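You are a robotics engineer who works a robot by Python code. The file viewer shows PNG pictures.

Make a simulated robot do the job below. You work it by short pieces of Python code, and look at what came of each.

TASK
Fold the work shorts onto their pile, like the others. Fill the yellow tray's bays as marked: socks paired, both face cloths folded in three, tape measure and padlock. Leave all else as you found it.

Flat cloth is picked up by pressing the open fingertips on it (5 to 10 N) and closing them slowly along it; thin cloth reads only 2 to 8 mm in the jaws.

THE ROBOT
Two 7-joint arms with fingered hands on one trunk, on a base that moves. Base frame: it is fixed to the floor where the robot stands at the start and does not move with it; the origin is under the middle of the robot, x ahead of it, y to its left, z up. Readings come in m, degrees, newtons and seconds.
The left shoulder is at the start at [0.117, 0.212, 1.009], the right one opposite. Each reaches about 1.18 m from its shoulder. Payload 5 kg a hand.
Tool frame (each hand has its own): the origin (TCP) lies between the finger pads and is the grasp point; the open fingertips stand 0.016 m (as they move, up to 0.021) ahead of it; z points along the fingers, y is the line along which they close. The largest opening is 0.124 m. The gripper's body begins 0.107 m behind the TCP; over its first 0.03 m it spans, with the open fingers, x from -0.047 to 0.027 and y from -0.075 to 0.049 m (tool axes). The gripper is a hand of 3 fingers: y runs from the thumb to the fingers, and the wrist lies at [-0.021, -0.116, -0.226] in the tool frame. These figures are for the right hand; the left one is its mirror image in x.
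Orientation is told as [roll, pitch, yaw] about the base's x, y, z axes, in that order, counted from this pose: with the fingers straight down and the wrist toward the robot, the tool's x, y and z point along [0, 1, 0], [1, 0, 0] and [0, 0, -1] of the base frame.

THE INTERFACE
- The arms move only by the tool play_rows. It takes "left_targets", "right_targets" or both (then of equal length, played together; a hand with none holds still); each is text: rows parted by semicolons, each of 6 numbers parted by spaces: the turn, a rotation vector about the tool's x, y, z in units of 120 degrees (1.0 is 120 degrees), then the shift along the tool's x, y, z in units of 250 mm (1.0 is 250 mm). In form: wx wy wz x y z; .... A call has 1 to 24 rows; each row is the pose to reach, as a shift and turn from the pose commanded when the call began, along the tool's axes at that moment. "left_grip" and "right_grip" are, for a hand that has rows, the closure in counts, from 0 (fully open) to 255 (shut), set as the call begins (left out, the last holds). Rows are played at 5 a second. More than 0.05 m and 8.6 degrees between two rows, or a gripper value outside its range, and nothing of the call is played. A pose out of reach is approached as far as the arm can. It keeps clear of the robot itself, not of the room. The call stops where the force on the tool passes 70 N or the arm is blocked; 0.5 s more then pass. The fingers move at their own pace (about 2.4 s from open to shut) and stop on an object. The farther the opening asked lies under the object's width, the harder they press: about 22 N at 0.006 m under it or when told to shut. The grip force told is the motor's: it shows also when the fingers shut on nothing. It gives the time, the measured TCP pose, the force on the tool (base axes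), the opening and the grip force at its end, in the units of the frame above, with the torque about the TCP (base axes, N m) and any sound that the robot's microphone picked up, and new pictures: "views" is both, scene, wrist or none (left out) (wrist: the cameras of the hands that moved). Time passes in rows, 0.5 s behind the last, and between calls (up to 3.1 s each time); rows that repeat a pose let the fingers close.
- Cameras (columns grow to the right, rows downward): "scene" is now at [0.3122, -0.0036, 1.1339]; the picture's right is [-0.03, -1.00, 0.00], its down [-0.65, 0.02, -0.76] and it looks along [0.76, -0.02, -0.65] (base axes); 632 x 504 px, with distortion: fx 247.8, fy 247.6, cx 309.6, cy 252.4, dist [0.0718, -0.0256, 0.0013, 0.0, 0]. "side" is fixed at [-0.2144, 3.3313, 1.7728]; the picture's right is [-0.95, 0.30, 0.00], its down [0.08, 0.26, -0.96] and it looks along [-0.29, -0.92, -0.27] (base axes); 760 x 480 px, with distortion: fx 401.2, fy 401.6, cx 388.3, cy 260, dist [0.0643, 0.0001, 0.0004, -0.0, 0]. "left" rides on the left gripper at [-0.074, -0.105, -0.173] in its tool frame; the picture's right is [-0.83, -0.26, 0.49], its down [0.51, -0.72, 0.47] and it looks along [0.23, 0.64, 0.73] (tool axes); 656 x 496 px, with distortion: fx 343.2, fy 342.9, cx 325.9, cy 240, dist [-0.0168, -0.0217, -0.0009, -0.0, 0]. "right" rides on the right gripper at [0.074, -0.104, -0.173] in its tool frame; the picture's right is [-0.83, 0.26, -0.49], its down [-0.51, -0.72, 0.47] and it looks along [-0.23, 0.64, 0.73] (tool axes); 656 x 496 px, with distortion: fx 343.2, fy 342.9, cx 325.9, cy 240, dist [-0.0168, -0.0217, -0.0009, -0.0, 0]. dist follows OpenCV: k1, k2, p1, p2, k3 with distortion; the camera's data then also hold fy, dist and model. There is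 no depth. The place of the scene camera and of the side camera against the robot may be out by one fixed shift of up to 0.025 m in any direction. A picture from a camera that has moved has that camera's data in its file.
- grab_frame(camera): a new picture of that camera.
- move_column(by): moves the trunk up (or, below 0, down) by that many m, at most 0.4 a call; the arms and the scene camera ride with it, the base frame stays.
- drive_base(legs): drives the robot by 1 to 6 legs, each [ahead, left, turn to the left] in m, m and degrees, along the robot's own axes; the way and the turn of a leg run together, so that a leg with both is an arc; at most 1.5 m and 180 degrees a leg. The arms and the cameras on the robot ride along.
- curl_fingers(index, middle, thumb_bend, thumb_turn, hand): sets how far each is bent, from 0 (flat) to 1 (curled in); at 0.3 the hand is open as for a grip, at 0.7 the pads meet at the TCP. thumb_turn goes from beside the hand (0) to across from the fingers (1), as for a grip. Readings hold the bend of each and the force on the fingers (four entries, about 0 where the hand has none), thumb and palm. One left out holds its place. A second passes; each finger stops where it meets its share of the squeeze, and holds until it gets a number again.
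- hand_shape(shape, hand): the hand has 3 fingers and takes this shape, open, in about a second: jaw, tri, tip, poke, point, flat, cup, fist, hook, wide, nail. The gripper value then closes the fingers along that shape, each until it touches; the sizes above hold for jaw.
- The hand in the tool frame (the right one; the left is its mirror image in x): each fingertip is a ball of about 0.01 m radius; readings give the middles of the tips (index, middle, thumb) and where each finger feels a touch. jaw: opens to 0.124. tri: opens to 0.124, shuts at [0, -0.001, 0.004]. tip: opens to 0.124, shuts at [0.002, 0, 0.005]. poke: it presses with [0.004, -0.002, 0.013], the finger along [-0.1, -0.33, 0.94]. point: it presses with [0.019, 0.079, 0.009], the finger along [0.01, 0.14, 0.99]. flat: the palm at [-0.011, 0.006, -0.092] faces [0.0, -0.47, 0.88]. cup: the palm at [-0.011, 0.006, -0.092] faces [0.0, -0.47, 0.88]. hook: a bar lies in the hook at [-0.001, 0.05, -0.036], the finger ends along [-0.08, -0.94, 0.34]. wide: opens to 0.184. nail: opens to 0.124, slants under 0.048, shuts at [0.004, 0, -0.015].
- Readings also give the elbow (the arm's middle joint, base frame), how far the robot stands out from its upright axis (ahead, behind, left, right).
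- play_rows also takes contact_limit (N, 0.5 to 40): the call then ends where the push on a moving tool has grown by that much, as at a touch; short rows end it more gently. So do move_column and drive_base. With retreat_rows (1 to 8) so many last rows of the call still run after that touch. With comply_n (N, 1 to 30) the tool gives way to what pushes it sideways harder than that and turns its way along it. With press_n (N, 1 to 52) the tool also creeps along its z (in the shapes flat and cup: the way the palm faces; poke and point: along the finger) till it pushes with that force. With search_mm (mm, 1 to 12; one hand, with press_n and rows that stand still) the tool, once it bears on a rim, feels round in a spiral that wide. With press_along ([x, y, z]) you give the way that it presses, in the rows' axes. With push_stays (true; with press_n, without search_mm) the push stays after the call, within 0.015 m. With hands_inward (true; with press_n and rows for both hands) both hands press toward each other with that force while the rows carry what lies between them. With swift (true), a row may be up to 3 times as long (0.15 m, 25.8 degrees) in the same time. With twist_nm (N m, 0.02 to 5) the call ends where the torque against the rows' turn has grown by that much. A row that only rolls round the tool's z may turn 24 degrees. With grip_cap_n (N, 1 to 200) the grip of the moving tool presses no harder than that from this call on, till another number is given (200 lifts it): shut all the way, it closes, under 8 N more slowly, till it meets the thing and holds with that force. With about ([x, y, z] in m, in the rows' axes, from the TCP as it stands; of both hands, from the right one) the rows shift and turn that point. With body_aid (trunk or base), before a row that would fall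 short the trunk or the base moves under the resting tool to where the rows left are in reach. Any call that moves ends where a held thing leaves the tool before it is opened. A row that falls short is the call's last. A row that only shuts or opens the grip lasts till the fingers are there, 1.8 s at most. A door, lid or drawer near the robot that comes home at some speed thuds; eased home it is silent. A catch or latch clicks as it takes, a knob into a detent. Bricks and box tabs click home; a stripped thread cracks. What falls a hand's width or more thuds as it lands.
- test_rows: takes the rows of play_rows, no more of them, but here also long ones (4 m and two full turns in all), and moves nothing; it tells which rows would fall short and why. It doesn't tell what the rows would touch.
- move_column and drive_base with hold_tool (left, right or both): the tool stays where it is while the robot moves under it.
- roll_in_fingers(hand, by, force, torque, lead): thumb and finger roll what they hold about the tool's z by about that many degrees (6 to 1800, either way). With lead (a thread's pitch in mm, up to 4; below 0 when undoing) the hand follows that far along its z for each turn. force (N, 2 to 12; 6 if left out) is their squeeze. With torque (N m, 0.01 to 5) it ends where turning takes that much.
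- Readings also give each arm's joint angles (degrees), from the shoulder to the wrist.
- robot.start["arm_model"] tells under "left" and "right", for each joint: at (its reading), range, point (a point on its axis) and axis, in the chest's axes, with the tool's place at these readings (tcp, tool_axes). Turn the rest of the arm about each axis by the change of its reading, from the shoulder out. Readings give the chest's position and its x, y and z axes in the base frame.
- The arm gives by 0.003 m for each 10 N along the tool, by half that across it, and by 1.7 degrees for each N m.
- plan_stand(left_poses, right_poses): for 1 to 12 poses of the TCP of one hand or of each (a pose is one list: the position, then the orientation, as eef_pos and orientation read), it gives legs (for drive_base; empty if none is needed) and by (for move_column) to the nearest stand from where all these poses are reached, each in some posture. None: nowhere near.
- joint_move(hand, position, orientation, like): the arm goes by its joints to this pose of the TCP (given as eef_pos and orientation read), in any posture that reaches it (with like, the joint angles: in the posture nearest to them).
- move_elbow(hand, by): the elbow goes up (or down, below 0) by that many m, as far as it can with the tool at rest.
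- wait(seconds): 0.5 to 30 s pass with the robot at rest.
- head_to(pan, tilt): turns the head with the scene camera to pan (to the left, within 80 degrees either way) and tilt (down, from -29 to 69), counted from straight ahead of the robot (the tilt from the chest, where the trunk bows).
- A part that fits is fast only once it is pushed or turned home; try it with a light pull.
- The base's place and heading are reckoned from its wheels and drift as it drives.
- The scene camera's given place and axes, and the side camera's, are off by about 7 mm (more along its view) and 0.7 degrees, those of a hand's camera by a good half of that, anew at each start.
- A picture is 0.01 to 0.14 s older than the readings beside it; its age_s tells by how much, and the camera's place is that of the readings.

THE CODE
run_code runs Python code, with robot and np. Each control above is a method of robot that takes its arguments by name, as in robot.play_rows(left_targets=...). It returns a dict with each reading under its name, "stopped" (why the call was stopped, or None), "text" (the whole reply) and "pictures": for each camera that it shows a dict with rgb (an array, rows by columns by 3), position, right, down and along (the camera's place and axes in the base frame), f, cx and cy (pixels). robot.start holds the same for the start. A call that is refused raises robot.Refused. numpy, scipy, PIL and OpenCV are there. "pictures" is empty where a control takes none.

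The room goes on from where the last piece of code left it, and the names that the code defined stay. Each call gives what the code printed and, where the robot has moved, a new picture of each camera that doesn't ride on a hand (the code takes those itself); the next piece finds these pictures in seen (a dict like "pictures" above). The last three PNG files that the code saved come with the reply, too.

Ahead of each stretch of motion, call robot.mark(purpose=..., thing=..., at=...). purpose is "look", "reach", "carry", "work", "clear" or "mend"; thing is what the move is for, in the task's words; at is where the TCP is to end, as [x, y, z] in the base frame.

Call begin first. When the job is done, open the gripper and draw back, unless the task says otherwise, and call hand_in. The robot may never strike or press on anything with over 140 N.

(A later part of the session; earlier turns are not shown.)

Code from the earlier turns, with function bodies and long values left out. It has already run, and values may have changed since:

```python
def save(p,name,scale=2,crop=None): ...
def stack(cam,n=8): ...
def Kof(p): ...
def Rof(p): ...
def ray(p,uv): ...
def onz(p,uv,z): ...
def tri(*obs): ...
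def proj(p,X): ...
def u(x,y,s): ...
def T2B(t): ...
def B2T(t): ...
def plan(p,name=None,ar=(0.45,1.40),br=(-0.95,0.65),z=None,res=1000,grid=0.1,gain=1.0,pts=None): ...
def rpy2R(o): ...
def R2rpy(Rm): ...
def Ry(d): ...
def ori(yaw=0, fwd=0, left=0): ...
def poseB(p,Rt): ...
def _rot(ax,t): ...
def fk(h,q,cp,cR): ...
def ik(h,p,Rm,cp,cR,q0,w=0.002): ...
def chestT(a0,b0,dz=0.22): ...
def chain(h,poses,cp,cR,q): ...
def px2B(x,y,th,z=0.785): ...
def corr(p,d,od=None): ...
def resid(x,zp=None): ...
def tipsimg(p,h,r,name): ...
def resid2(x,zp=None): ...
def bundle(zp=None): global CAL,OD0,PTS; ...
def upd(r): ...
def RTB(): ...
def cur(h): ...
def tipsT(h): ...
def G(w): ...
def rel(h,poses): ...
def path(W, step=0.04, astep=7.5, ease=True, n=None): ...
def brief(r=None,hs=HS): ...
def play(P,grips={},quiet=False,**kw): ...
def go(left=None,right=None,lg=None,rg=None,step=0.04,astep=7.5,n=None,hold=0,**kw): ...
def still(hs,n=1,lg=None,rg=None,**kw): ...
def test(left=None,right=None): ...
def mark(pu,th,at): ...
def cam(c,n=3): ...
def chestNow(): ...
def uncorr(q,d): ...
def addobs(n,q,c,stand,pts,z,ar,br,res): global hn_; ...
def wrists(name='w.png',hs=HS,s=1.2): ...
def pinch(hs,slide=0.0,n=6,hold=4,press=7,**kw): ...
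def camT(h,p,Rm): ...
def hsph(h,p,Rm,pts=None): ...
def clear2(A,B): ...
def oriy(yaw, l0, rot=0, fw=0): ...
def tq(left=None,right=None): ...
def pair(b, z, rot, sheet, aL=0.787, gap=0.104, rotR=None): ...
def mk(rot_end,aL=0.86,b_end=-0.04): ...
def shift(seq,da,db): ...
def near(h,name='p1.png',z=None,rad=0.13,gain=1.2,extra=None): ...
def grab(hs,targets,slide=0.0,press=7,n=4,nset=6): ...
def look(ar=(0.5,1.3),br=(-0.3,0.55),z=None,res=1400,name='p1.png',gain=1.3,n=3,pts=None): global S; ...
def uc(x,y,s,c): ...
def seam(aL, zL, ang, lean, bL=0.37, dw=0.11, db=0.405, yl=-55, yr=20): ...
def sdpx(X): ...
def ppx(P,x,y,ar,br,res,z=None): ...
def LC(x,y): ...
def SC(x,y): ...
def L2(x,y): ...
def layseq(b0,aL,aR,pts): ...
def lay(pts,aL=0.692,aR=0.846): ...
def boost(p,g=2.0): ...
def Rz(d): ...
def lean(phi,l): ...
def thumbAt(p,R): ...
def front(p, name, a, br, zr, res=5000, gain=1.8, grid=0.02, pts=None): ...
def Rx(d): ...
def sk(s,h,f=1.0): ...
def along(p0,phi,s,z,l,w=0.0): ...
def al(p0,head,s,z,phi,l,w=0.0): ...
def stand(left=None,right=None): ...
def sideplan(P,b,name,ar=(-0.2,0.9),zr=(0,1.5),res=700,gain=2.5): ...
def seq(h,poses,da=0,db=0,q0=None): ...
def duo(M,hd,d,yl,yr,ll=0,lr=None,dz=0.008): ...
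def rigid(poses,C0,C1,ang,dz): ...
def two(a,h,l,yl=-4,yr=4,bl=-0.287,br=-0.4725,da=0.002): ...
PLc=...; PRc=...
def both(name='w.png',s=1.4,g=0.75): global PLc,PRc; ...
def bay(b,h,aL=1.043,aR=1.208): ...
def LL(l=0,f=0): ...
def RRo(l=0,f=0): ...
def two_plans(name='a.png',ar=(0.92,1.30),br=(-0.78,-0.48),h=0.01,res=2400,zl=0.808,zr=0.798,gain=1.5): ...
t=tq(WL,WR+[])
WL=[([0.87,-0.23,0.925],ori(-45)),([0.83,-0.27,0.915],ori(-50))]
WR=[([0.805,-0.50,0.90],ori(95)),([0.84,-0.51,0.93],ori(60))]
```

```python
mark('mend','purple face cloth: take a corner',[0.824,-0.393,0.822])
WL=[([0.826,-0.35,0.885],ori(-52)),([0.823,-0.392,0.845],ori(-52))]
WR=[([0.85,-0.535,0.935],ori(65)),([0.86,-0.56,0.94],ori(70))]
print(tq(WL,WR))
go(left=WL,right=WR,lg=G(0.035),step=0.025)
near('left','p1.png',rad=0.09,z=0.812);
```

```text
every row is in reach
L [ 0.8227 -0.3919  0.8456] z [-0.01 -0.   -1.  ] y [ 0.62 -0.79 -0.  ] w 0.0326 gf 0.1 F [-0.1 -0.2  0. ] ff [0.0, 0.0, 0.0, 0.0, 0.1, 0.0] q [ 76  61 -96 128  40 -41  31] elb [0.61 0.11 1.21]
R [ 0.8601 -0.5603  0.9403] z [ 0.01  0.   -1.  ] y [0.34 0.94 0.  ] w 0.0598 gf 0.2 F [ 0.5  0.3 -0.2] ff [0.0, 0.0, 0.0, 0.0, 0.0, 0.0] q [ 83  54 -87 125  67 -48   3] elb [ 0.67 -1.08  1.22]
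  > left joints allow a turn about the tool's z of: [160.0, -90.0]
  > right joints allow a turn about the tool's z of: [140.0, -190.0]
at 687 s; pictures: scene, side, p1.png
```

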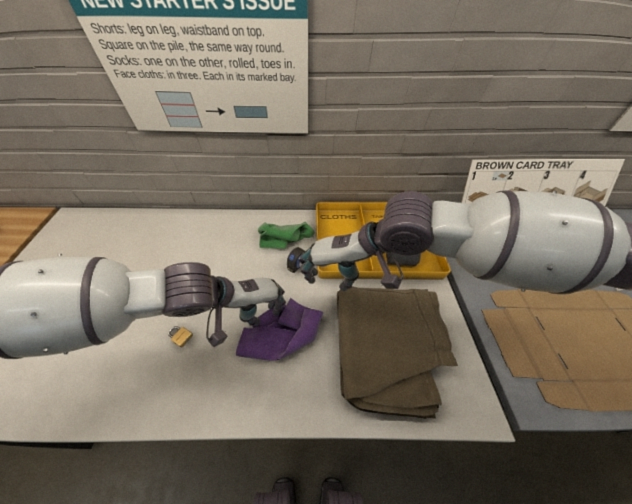

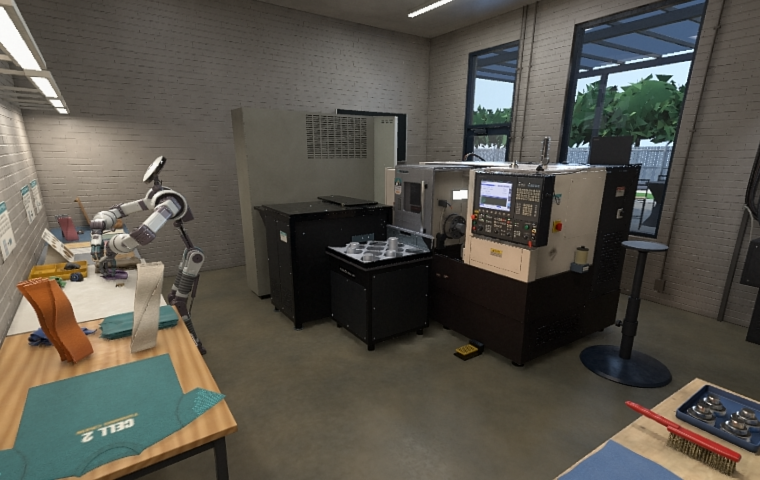

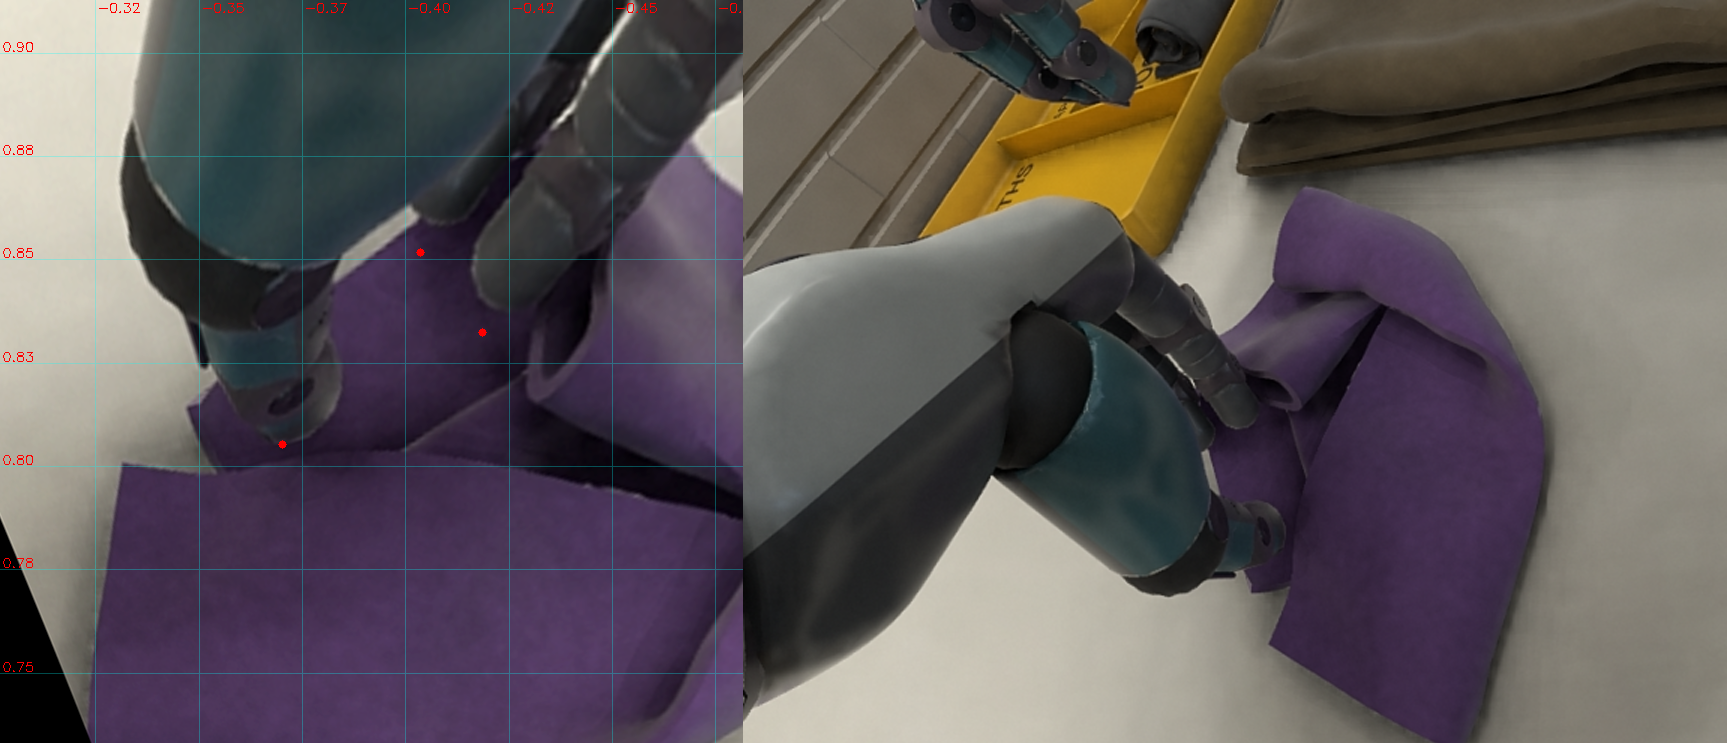

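```python
grab(['left'],[([0.828,-0.393,0.83],ori(-52))],slide=0.0,press=7)
both('w0.png')
mark('mend','purple face cloth: draw its hem straight',[0.875,-0.22,0.87])
WL=[([0.835,-0.375,0.865],ori(-56)),([0.855,-0.30,0.89],ori(-70)),([0.872,-0.22,0.865],ori(-85))]
print(tq(WL))
go(left=WL,step=0.02)
both()
look(ar=(0.62,1.0),br=(-0.62,-0.15),res=2400,name='s.png',z=0.805);
```

```text
contact [array([ 0.8286, -0.3934,  0.8219])] [4.9]
L [ 0.8283 -0.393   0.8219] z [ 0. -0. -1.] y [ 0.62 -0.79  0.  ] w 0.0 gf 22.6 F [-0.5  0.9  5.6] ff [0.0, 0.0, 0.0, 0.0, 0.1, 0.1] q [ 74  60 -96 126  37 -40  31] elb [0.62 0.1  1.19]
  > left_mean force: [-0.14, -0.17, 7.01]
  > right_mean force: [0.46, 0.43, -0.09]
  > left joints allow a turn about the tool's z of: [150.0, -130.0]
every row is in reach
L [ 0.8721 -0.2206  0.8636] z [ 0.  0. -1.] y [ 0.08 -1.   -0.  ] w 0.0 gf 21.7 F [-0.2 -0.5  0.3] ff [0.1, 0.0, 0.1, 0.0, 0.0, 0.0] q [  88   71 -100  110  110  -44  -64] elb [0.57 0.14 1.27]
  > left joints allow a turn about the tool's z of: [150.0, -30.0]
at 695 s; pictures: scene, side, w0.png, w.png, s.png
```

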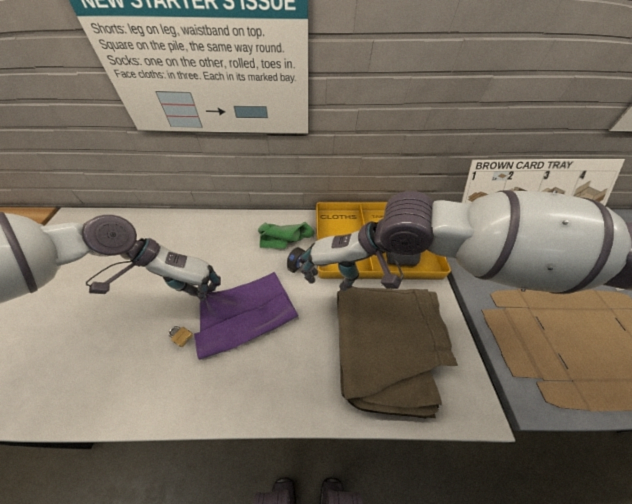

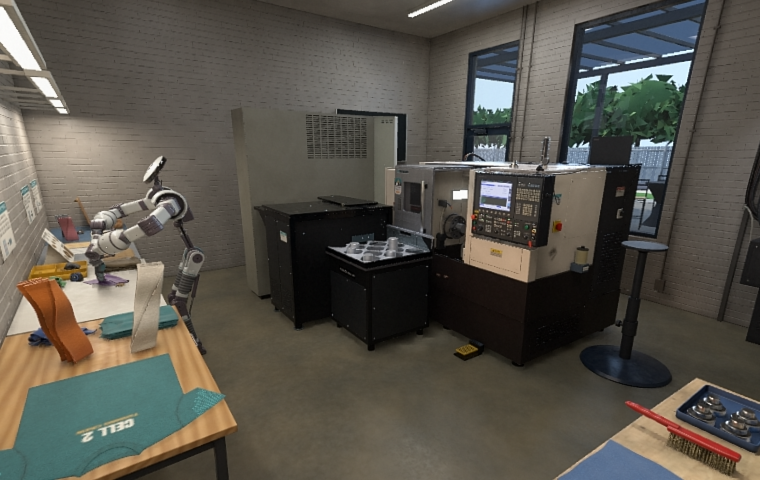

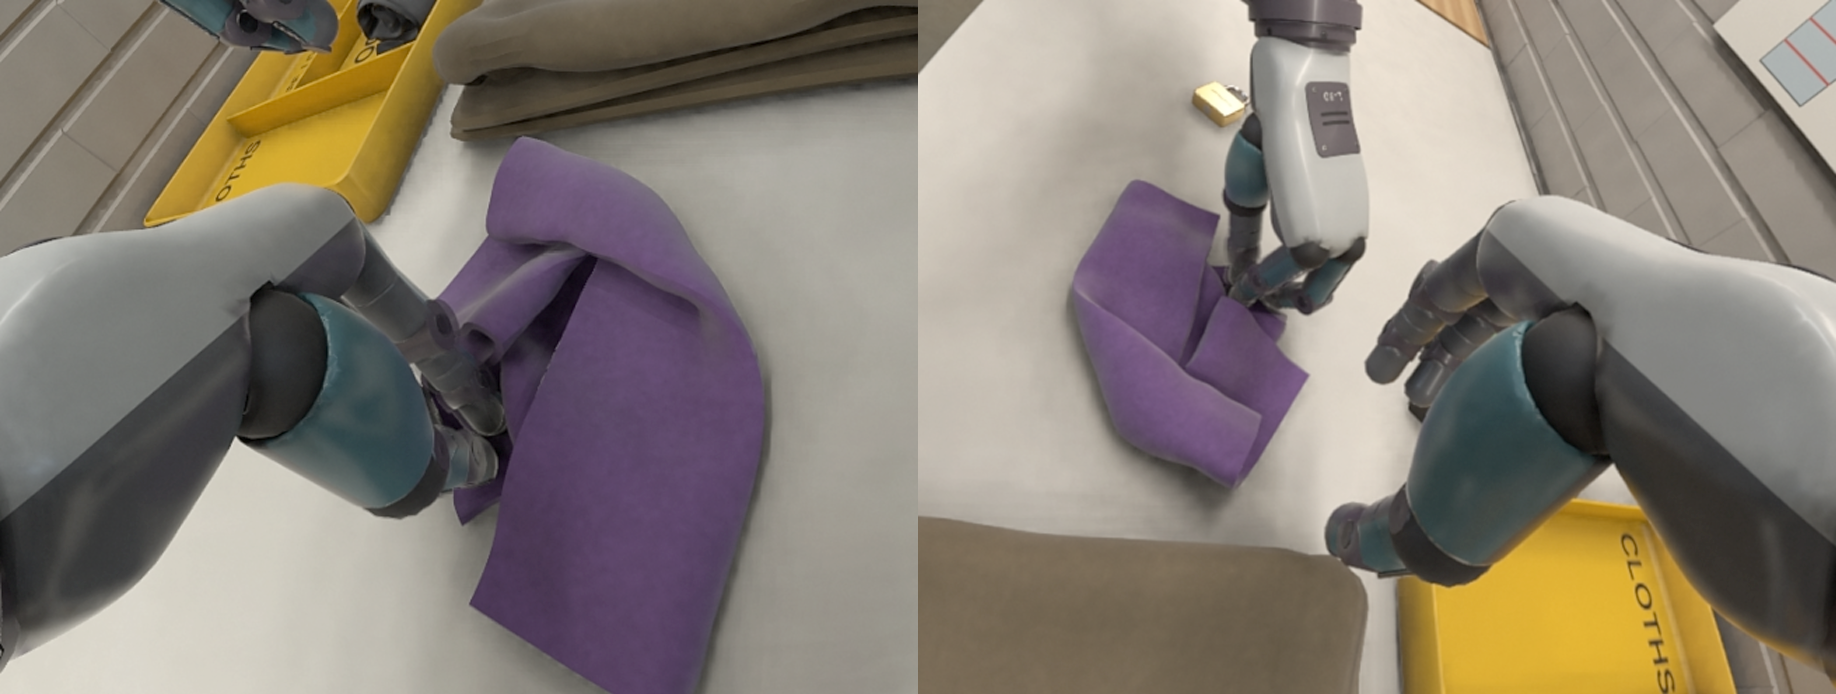

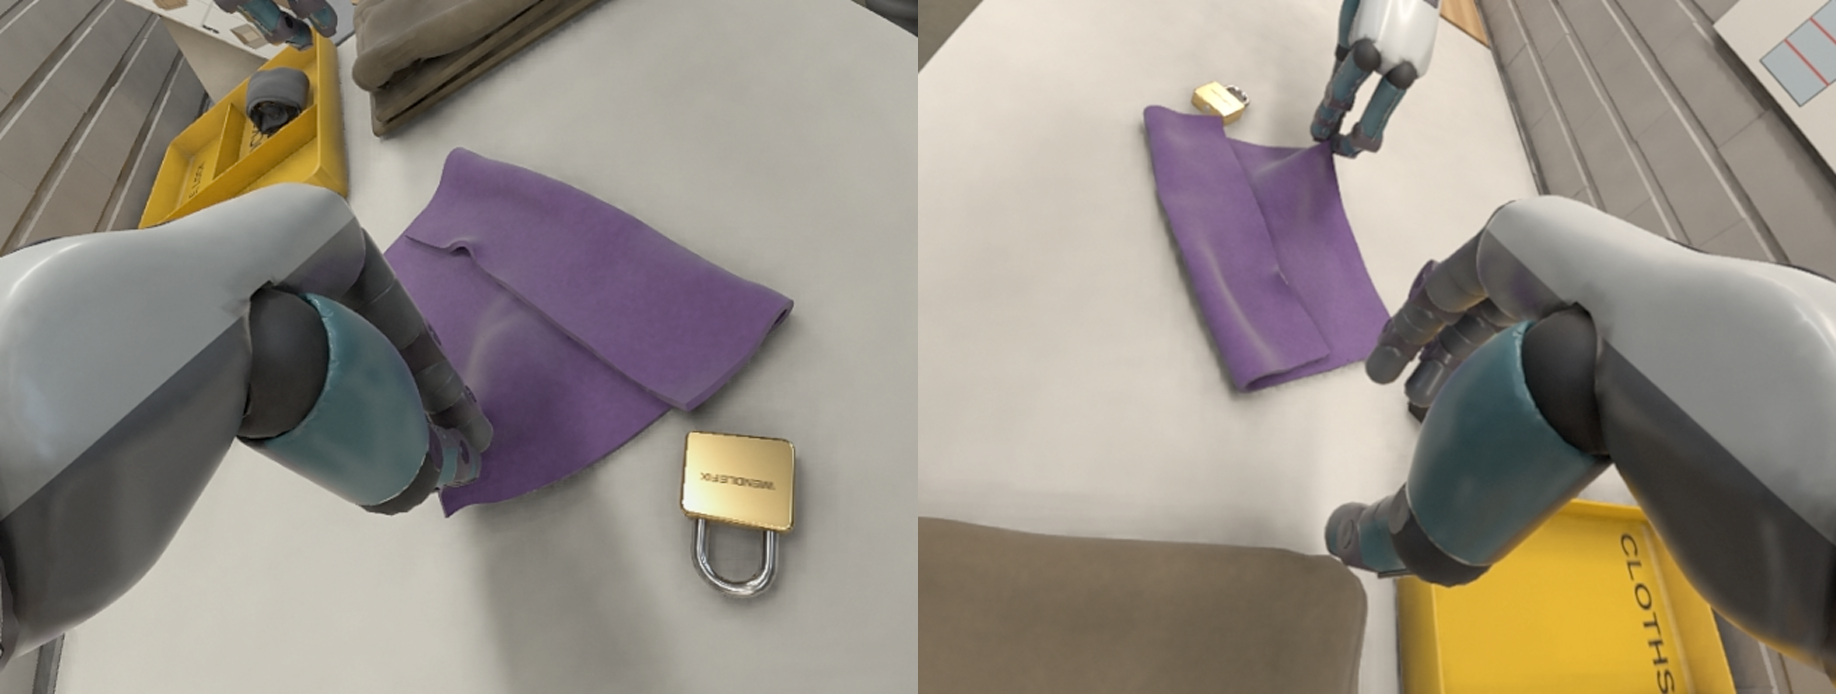

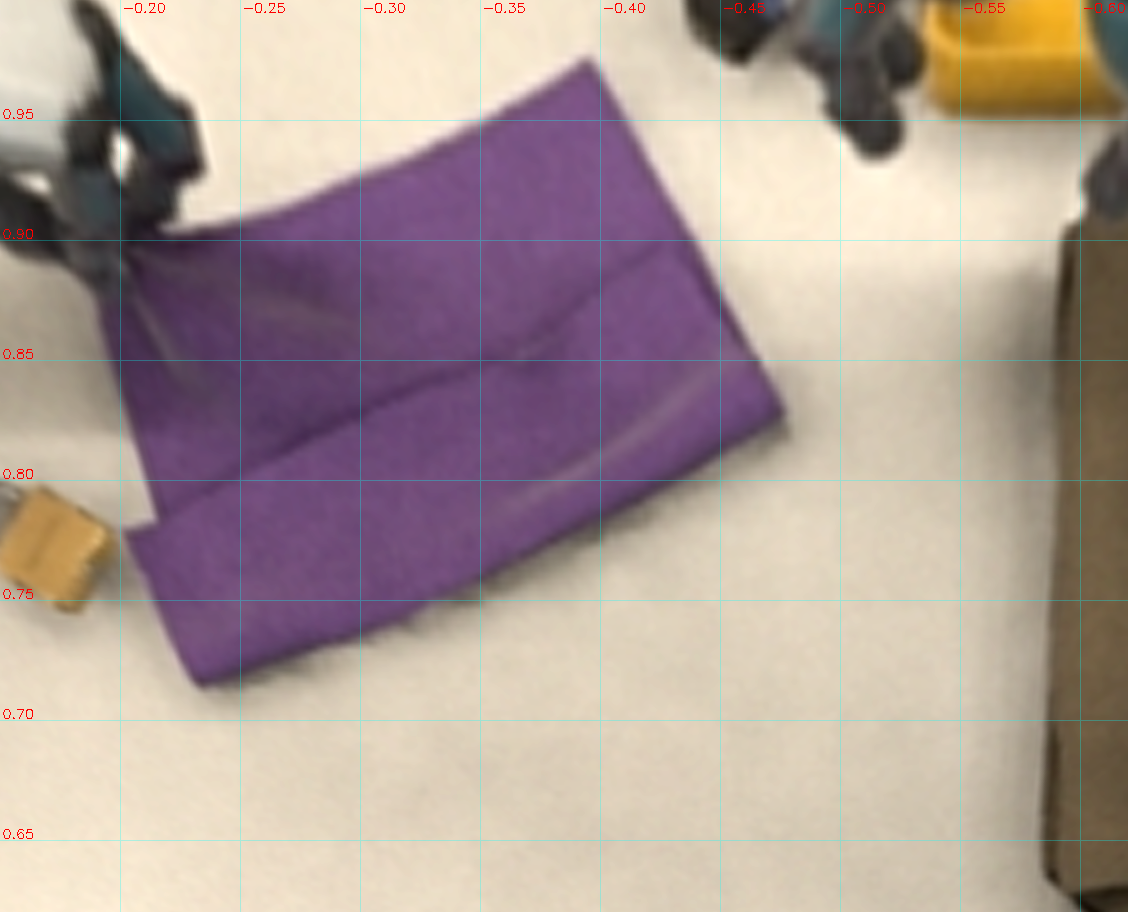

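```python
mark('mend','purple face cloth: take the second corner',[0.927,-0.397,0.813])
WR=[([0.905,-0.44,0.91],ori(42)),([0.926,-0.397,0.84],ori(30))]
print(tq(None,WR))
go(right=WR,rg=G(0.037),step=0.03)
near('right','p1.png',rad=0.10,z=0.801);
```

```text
every row is in reach
R [ 0.9254 -0.3974  0.8398] z [-0. -0. -1.] y [ 0.86  0.51 -0.  ] w 0.0371 gf 0.1 F [0.8 0.2 0.1] ff [0.1, 0.1, 0.0, 0.0, 0.0, 0.1] q [ 70  27 -85 111  26 -68  58] elb [ 0.75 -0.91  1.08]
  > right joints allow a turn about the tool's z of: [110.0, -220.0]
at 698 s; pictures: scene, side, p1.png
```

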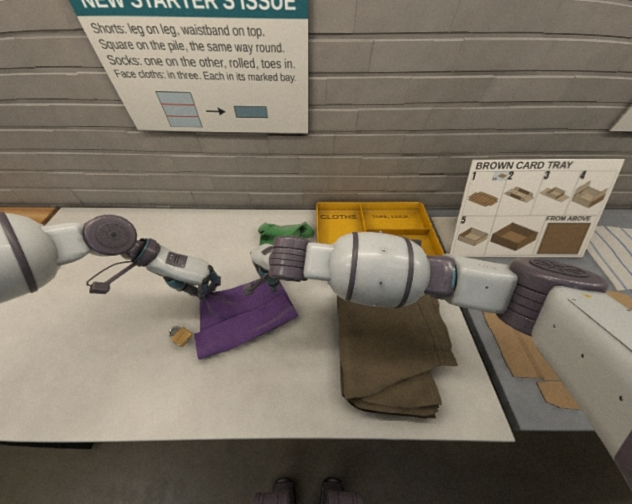

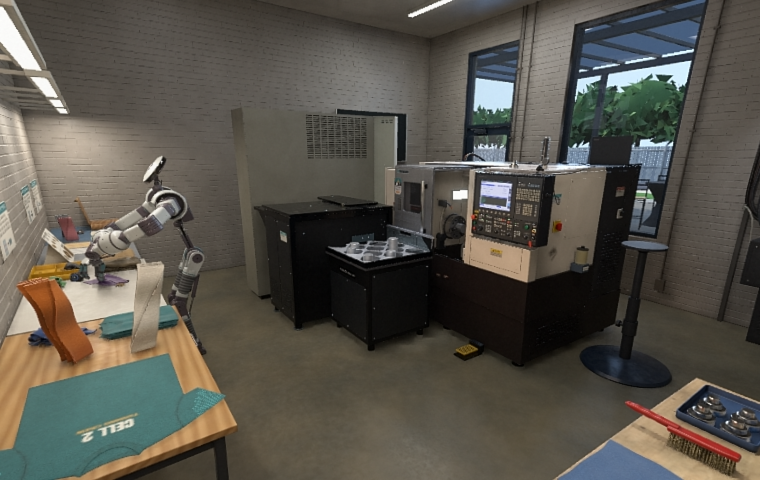

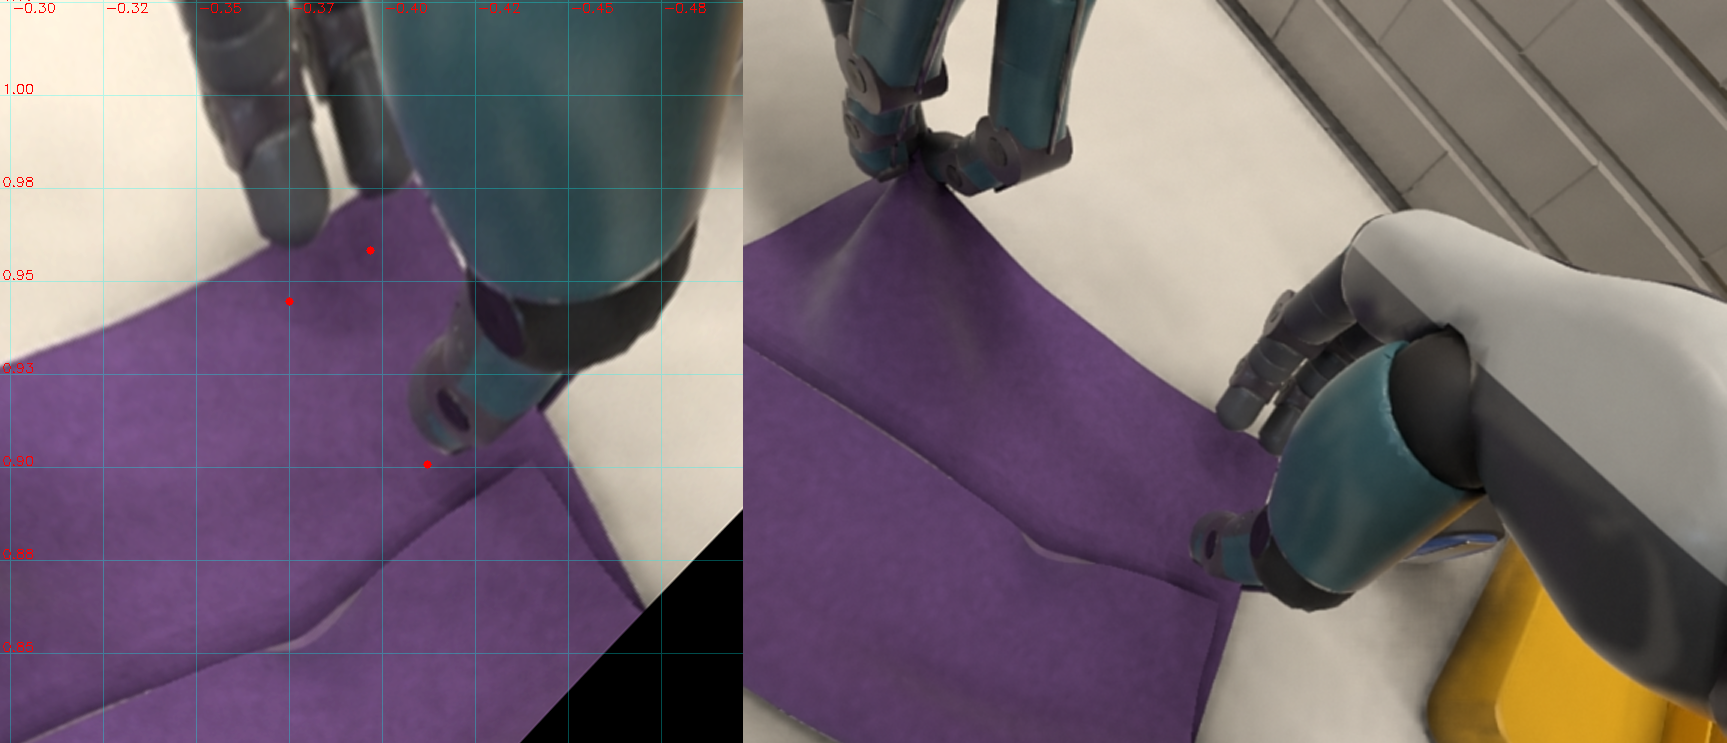

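```python
grab(['right'],[([0.929,-0.395,0.822],ori(30))],slide=0.0,press=7)
mark('mend','purple face cloth: hang it open',[0.83,-0.27,1.09])
WL=[([0.872,-0.226,0.895],ori(-78)),([0.872,-0.222,1.0],ori(-78)),([0.86,-0.19,1.105],ori(-84)),([0.825,-0.095,1.105],ori(-90))]
WR=[([0.92,-0.394,0.868],ori(24)),([0.905,-0.395,0.98],ori(14)),([0.876,-0.365,1.088],ori(6)),([0.825,-0.271,1.086],ori(0))]
t=tq(WL,WR);print(t)
if 'short' not in t:
    go(left=WL,right=WR,step=0.03)
    both()
    S=cam('scene',3); save(S,'s.png',3,crop=(60,130,330,400))
```

```text
contact [array([ 0.929 , -0.3951,  0.813 ])] [7.0]
R [ 0.9291 -0.3945  0.8136] z [-0.  0. -1.] y [ 0.87  0.5  -0.  ] w 0.0 gf 22.0 F [1.1 0.1 6.8] ff [0.1, 0.0, 0.1, 0.0, 0.0, 0.0] q [ 68  26 -85 108  24 -66  57] elb [ 0.74 -0.9   1.07]
  > left_mean force: [0.23, -0.37, 0.23]
  > right_mean force: [0.47, 0.43, 6.96]
  > right joints allow a turn about the tool's z of: [70.0, -220.0]
every row is in reach
L [ 0.8253 -0.094   1.105 ] z [ 0. -0. -1.] y [ 0. -1.  0.] w 0.0 gf 22.4 F [ 0.2 -0.5 -0.2] ff [0.0, 0.0, 0.0, 0.1, 0.0, 0.1] q [105  89 -90 114 124 -74 -69] elb [0.43 0.18 1.34]
R [ 0.8245 -0.2699  1.0816] z [ 0.01 -0.01 -1.  ] y [ 1.   -0.    0.01] w 0.0 gf 21.8 F [ 0.4 -0.  -0.1] ff [0.0, 0.0, 0.0, 0.0, 0.0, 0.0] q [ 101    2  -90  118   50 -107  110] elb [ 0.86 -0.71  1.3 ]
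  > left joints allow a turn about the tool's z of: [130.0, -200.0]
  > right joints allow a turn about the tool's z of: [60.0, -270.0]
at 708 s; pictures: scene, side, w.png, s.png
```

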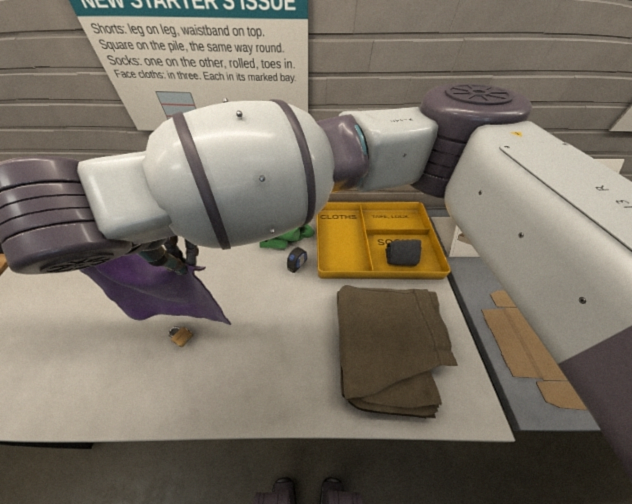

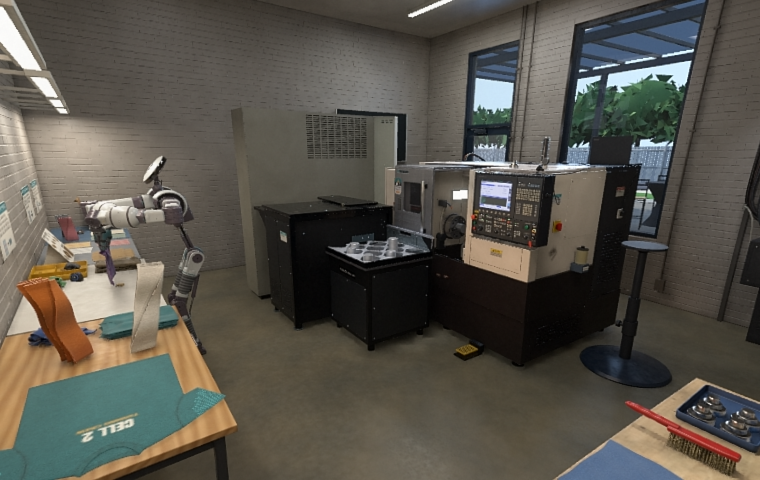

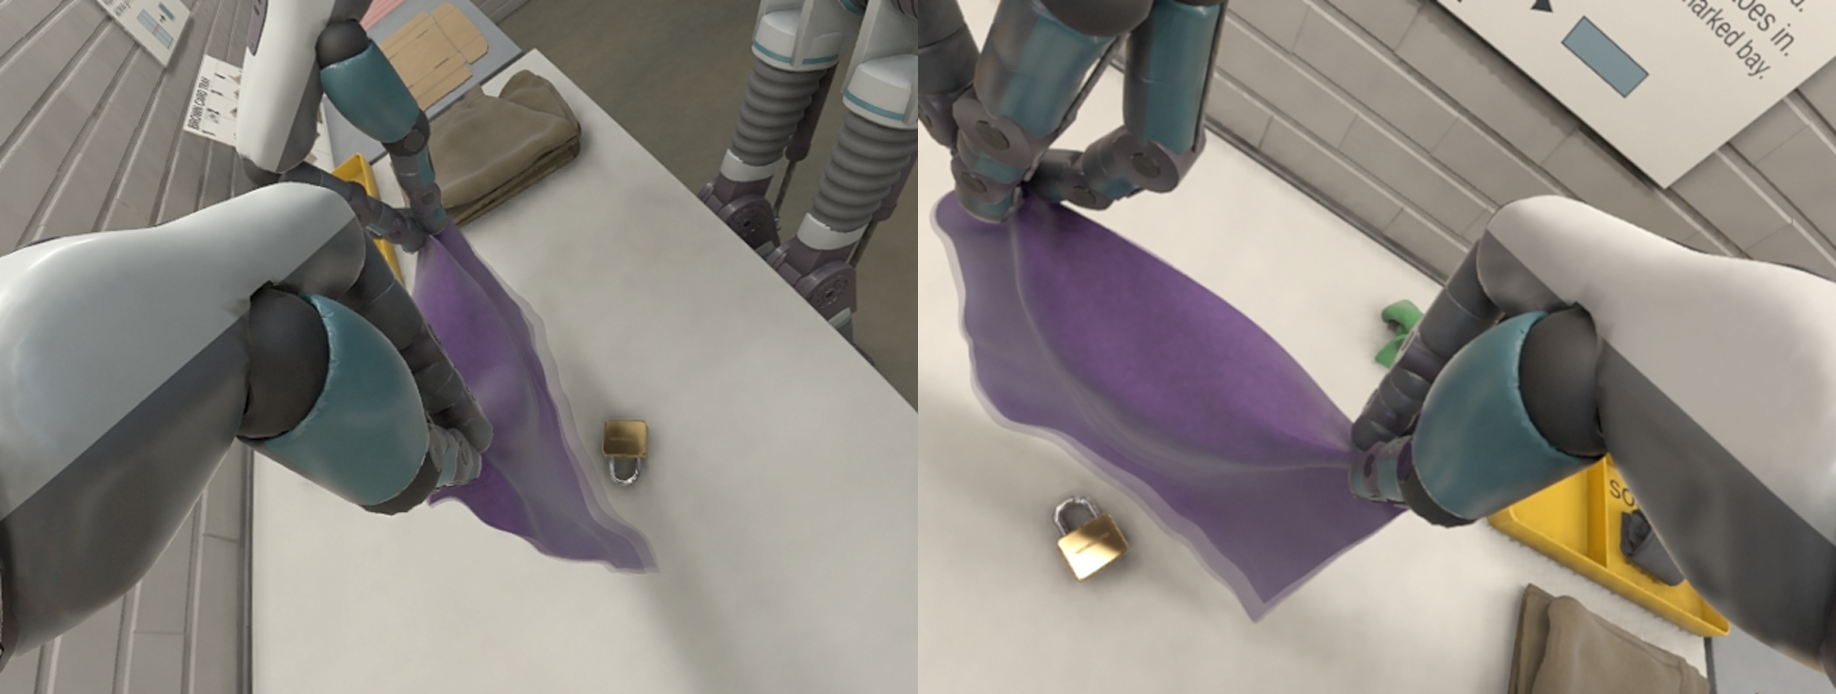

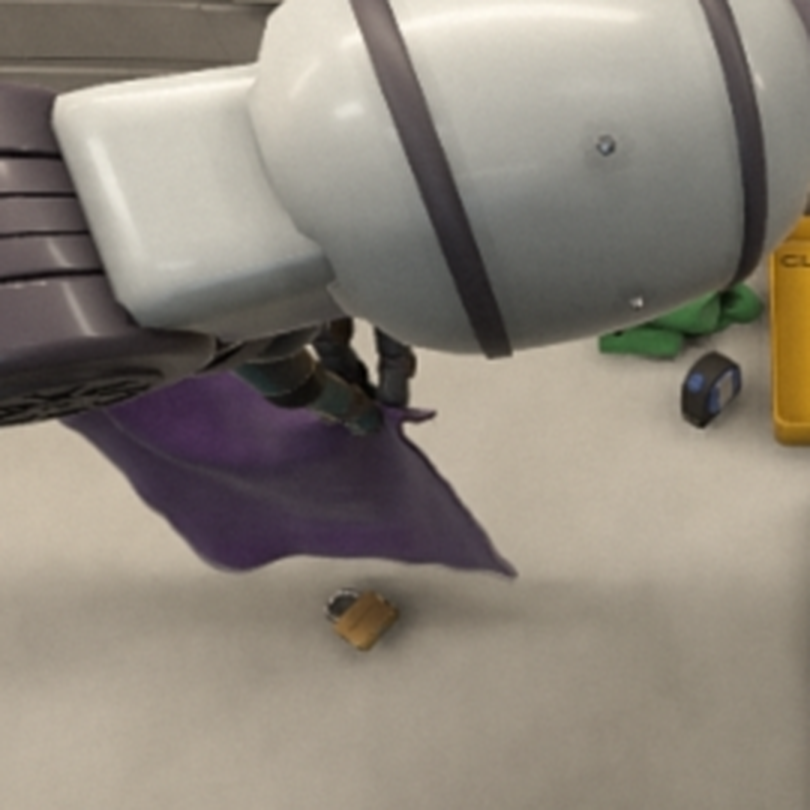

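```python
X,e=tri((PRc,(243,436)),(S,(231.7,321.7))); print(B2T(X).round(3),e)
zb=B2T(X)[2]-0.798; print('hem above table',zb)
h0=1.0816-0.798-zb; print('touch h',h0)
def lay(a,h): return ([a,-0.094,0.808+h+0.009],ori(-90)),([a,-0.27,0.798+h],ori(0))
pts=[(0.833,h0+0.005),(0.865,h0-0.022),(0.925,h0-0.075),(0.99,h0-0.14),(1.04,0.05),(1.06,0.03)]
t=tq([lay(*p)[0] for p in pts],[lay(*p)[1] for p in pts]); print(t)
if 'short' not in t and 0.2<h0<0.27:
    mark('mend','purple face cloth: lay it flat',[1.06,-0.27,0.828])
    go(left=[lay(*p)[0] for p in pts],right=[lay(*p)[1] for p in pts],step=0.022)
    both()
    look(ar=(0.72,1.2),br=(-0.45,0.1),res=2000,name='s.png',z=0.80);
```

```text
[ 0.78  -0.313  0.865] [0.0049, 0.0049]
hem above table 0.06720325926187554
touch h 0.21639674073812432
every row is in reach
L [ 1.0604 -0.0946  0.8466] z [ 0.  0. -1.] y [-0. -1. -0.] w 0.0 gf 22.1 F [ 0.1 -0.3  0.4] ff [0.1, 0.0, 0.0, 0.0, 0.1, 0.0] q [ 88  55 -96  67 129 -65 -95] elb [0.68 0.08 1.24]
R [ 1.0589 -0.2701  0.8268] z [-0. -0. -1.] y [ 1.  0. -0.] w 0.0 gf 21.4 F [ 0.1 -0.1 -0.2] ff [0.0, 0.1, 0.0, 0.0, 0.0, 0.1] q [  90    2 -105   78   37  -70   94] elb [ 0.84 -0.7   1.19]
  > left joints allow a turn about the tool's z of: [100.0, -50.0]
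  > right joints allow a turn about the tool's z of: [80.0, -60.0]
at 714 s; pictures: scene, side, w.png, s.png
```

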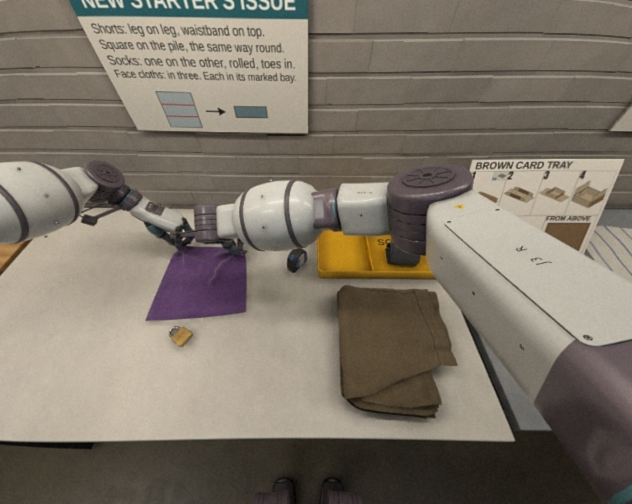

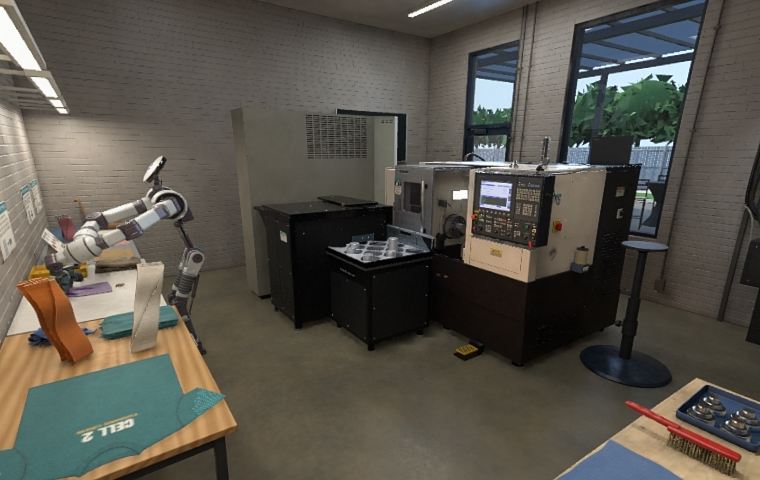

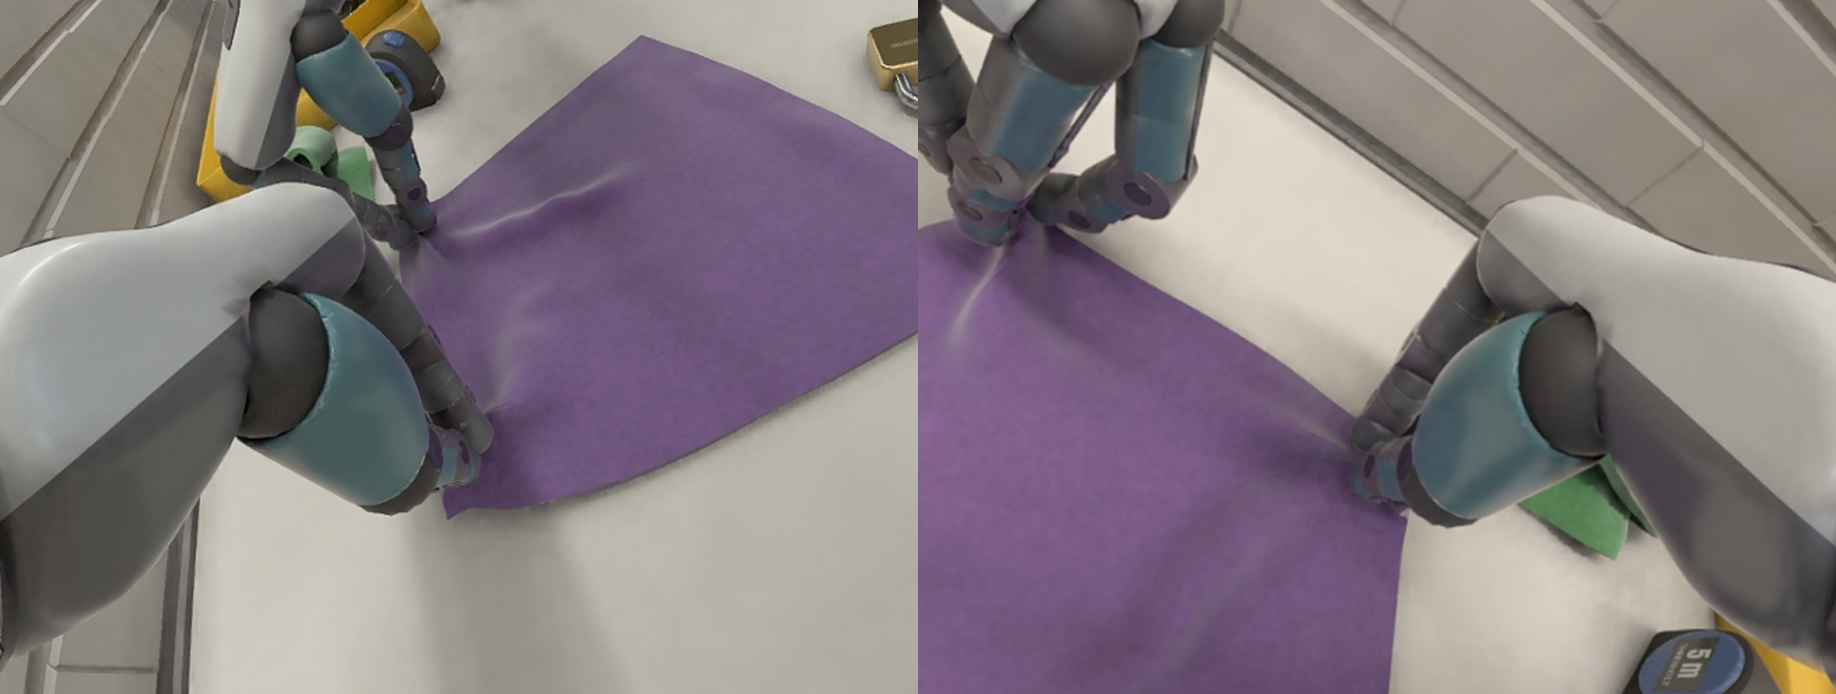

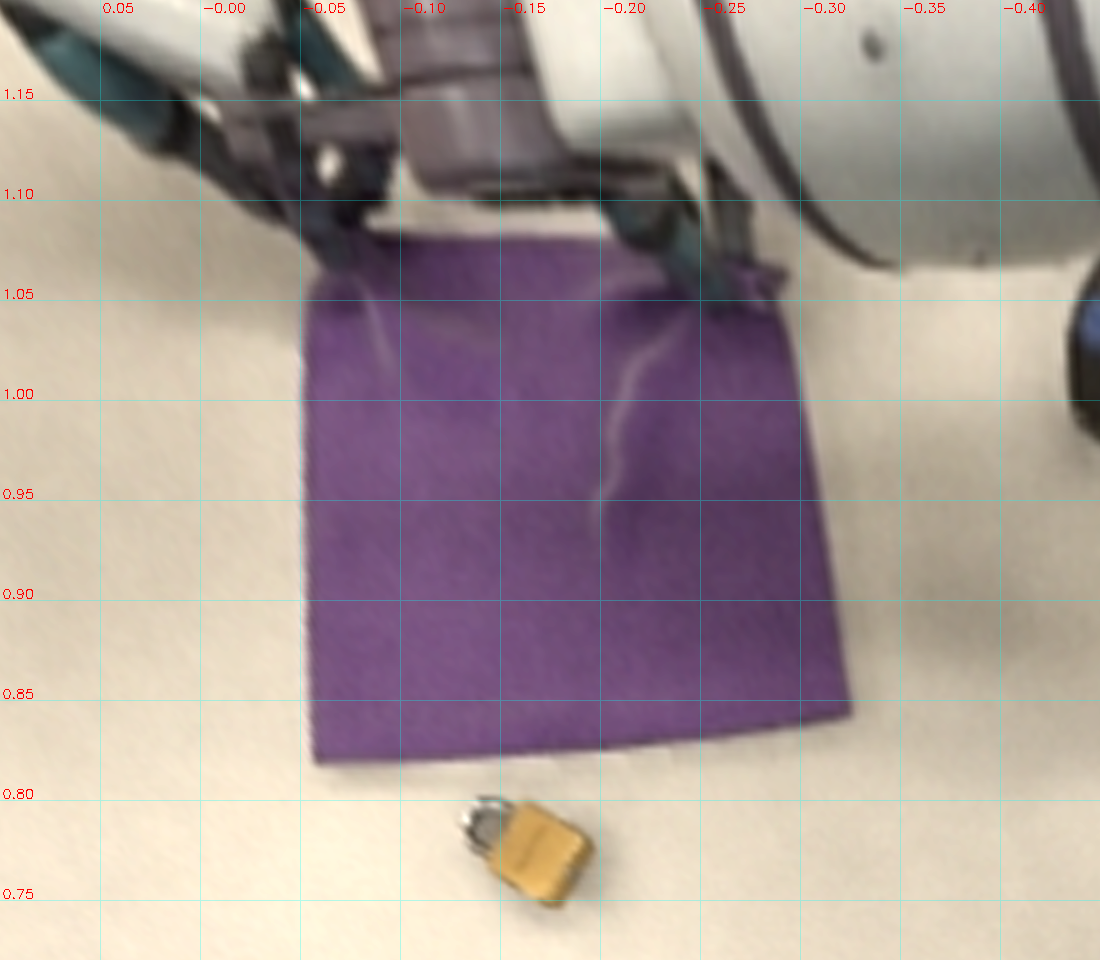

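```python
go(left=[([1.063,-0.105,0.838],ori(-90))],right=[([1.066,-0.284,0.824],ori(0))],step=0.008,quiet=True)
still(['left','right'],4,lg=G(0.04),rg=G(0.04),quiet=True)
WL=[([1.05,-0.10,0.875],ori(-90)),([0.93,-0.12,0.90],ori(-89)),([0.868,-0.21,0.885],ori(-87))]
WR=[([1.066,-0.284,0.862],ori(8)),([1.066,-0.265,0.89],ori(55)),([1.066,-0.235,0.878],ori(93))]
t=tq(WL,WR);print(t)
if 'short' not in t:
    mark('mend','purple face cloth: pinch its one-third line',[1.066,-0.23,0.813])
    go(left=WL,right=WR,step=0.03)
    both()
    two_plans(ar=(0.79,1.14),br=(-0.37,-0.01),h=0.003,res=2200,gain=1.1)
    look(ar=(0.72,1.2),br=(-0.45,0.1),res=2000,name='s.png',z=0.80);
```

```text
every row is in reach
L [ 0.8679 -0.2105  0.8854] z [ 0.  0. -1.] y [ 0.06 -1.   -0.  ] w 0.0391 gf 0.1 F [ 0.2 -0.2  0.3] ff [0.0, 0.1, 0.1, 0.1, 0.0, 0.0] q [  92   73 -102  111  112  -46  -66] elb [0.56 0.15 1.29]
R [ 1.0657 -0.2352  0.8782] z [-0.  0. -1.] y [-0.05  1.    0.  ] w 0.0408 gf 0.1 F [0.8 0.5 0.3] ff [0.1, 0.1, 0.1, 0.0, 0.0, 0.0] q [ 91   2 -96  60 106 -47 -46] elb [ 0.85 -0.7   1.21]
  > left joints allow a turn about the tool's z of: [150.0, -190.0]
  > right joints allow a turn about the tool's z of: [20.0, -40.0]
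at 720 s; pictures: scene, side, w.png, a.png, s.png
```

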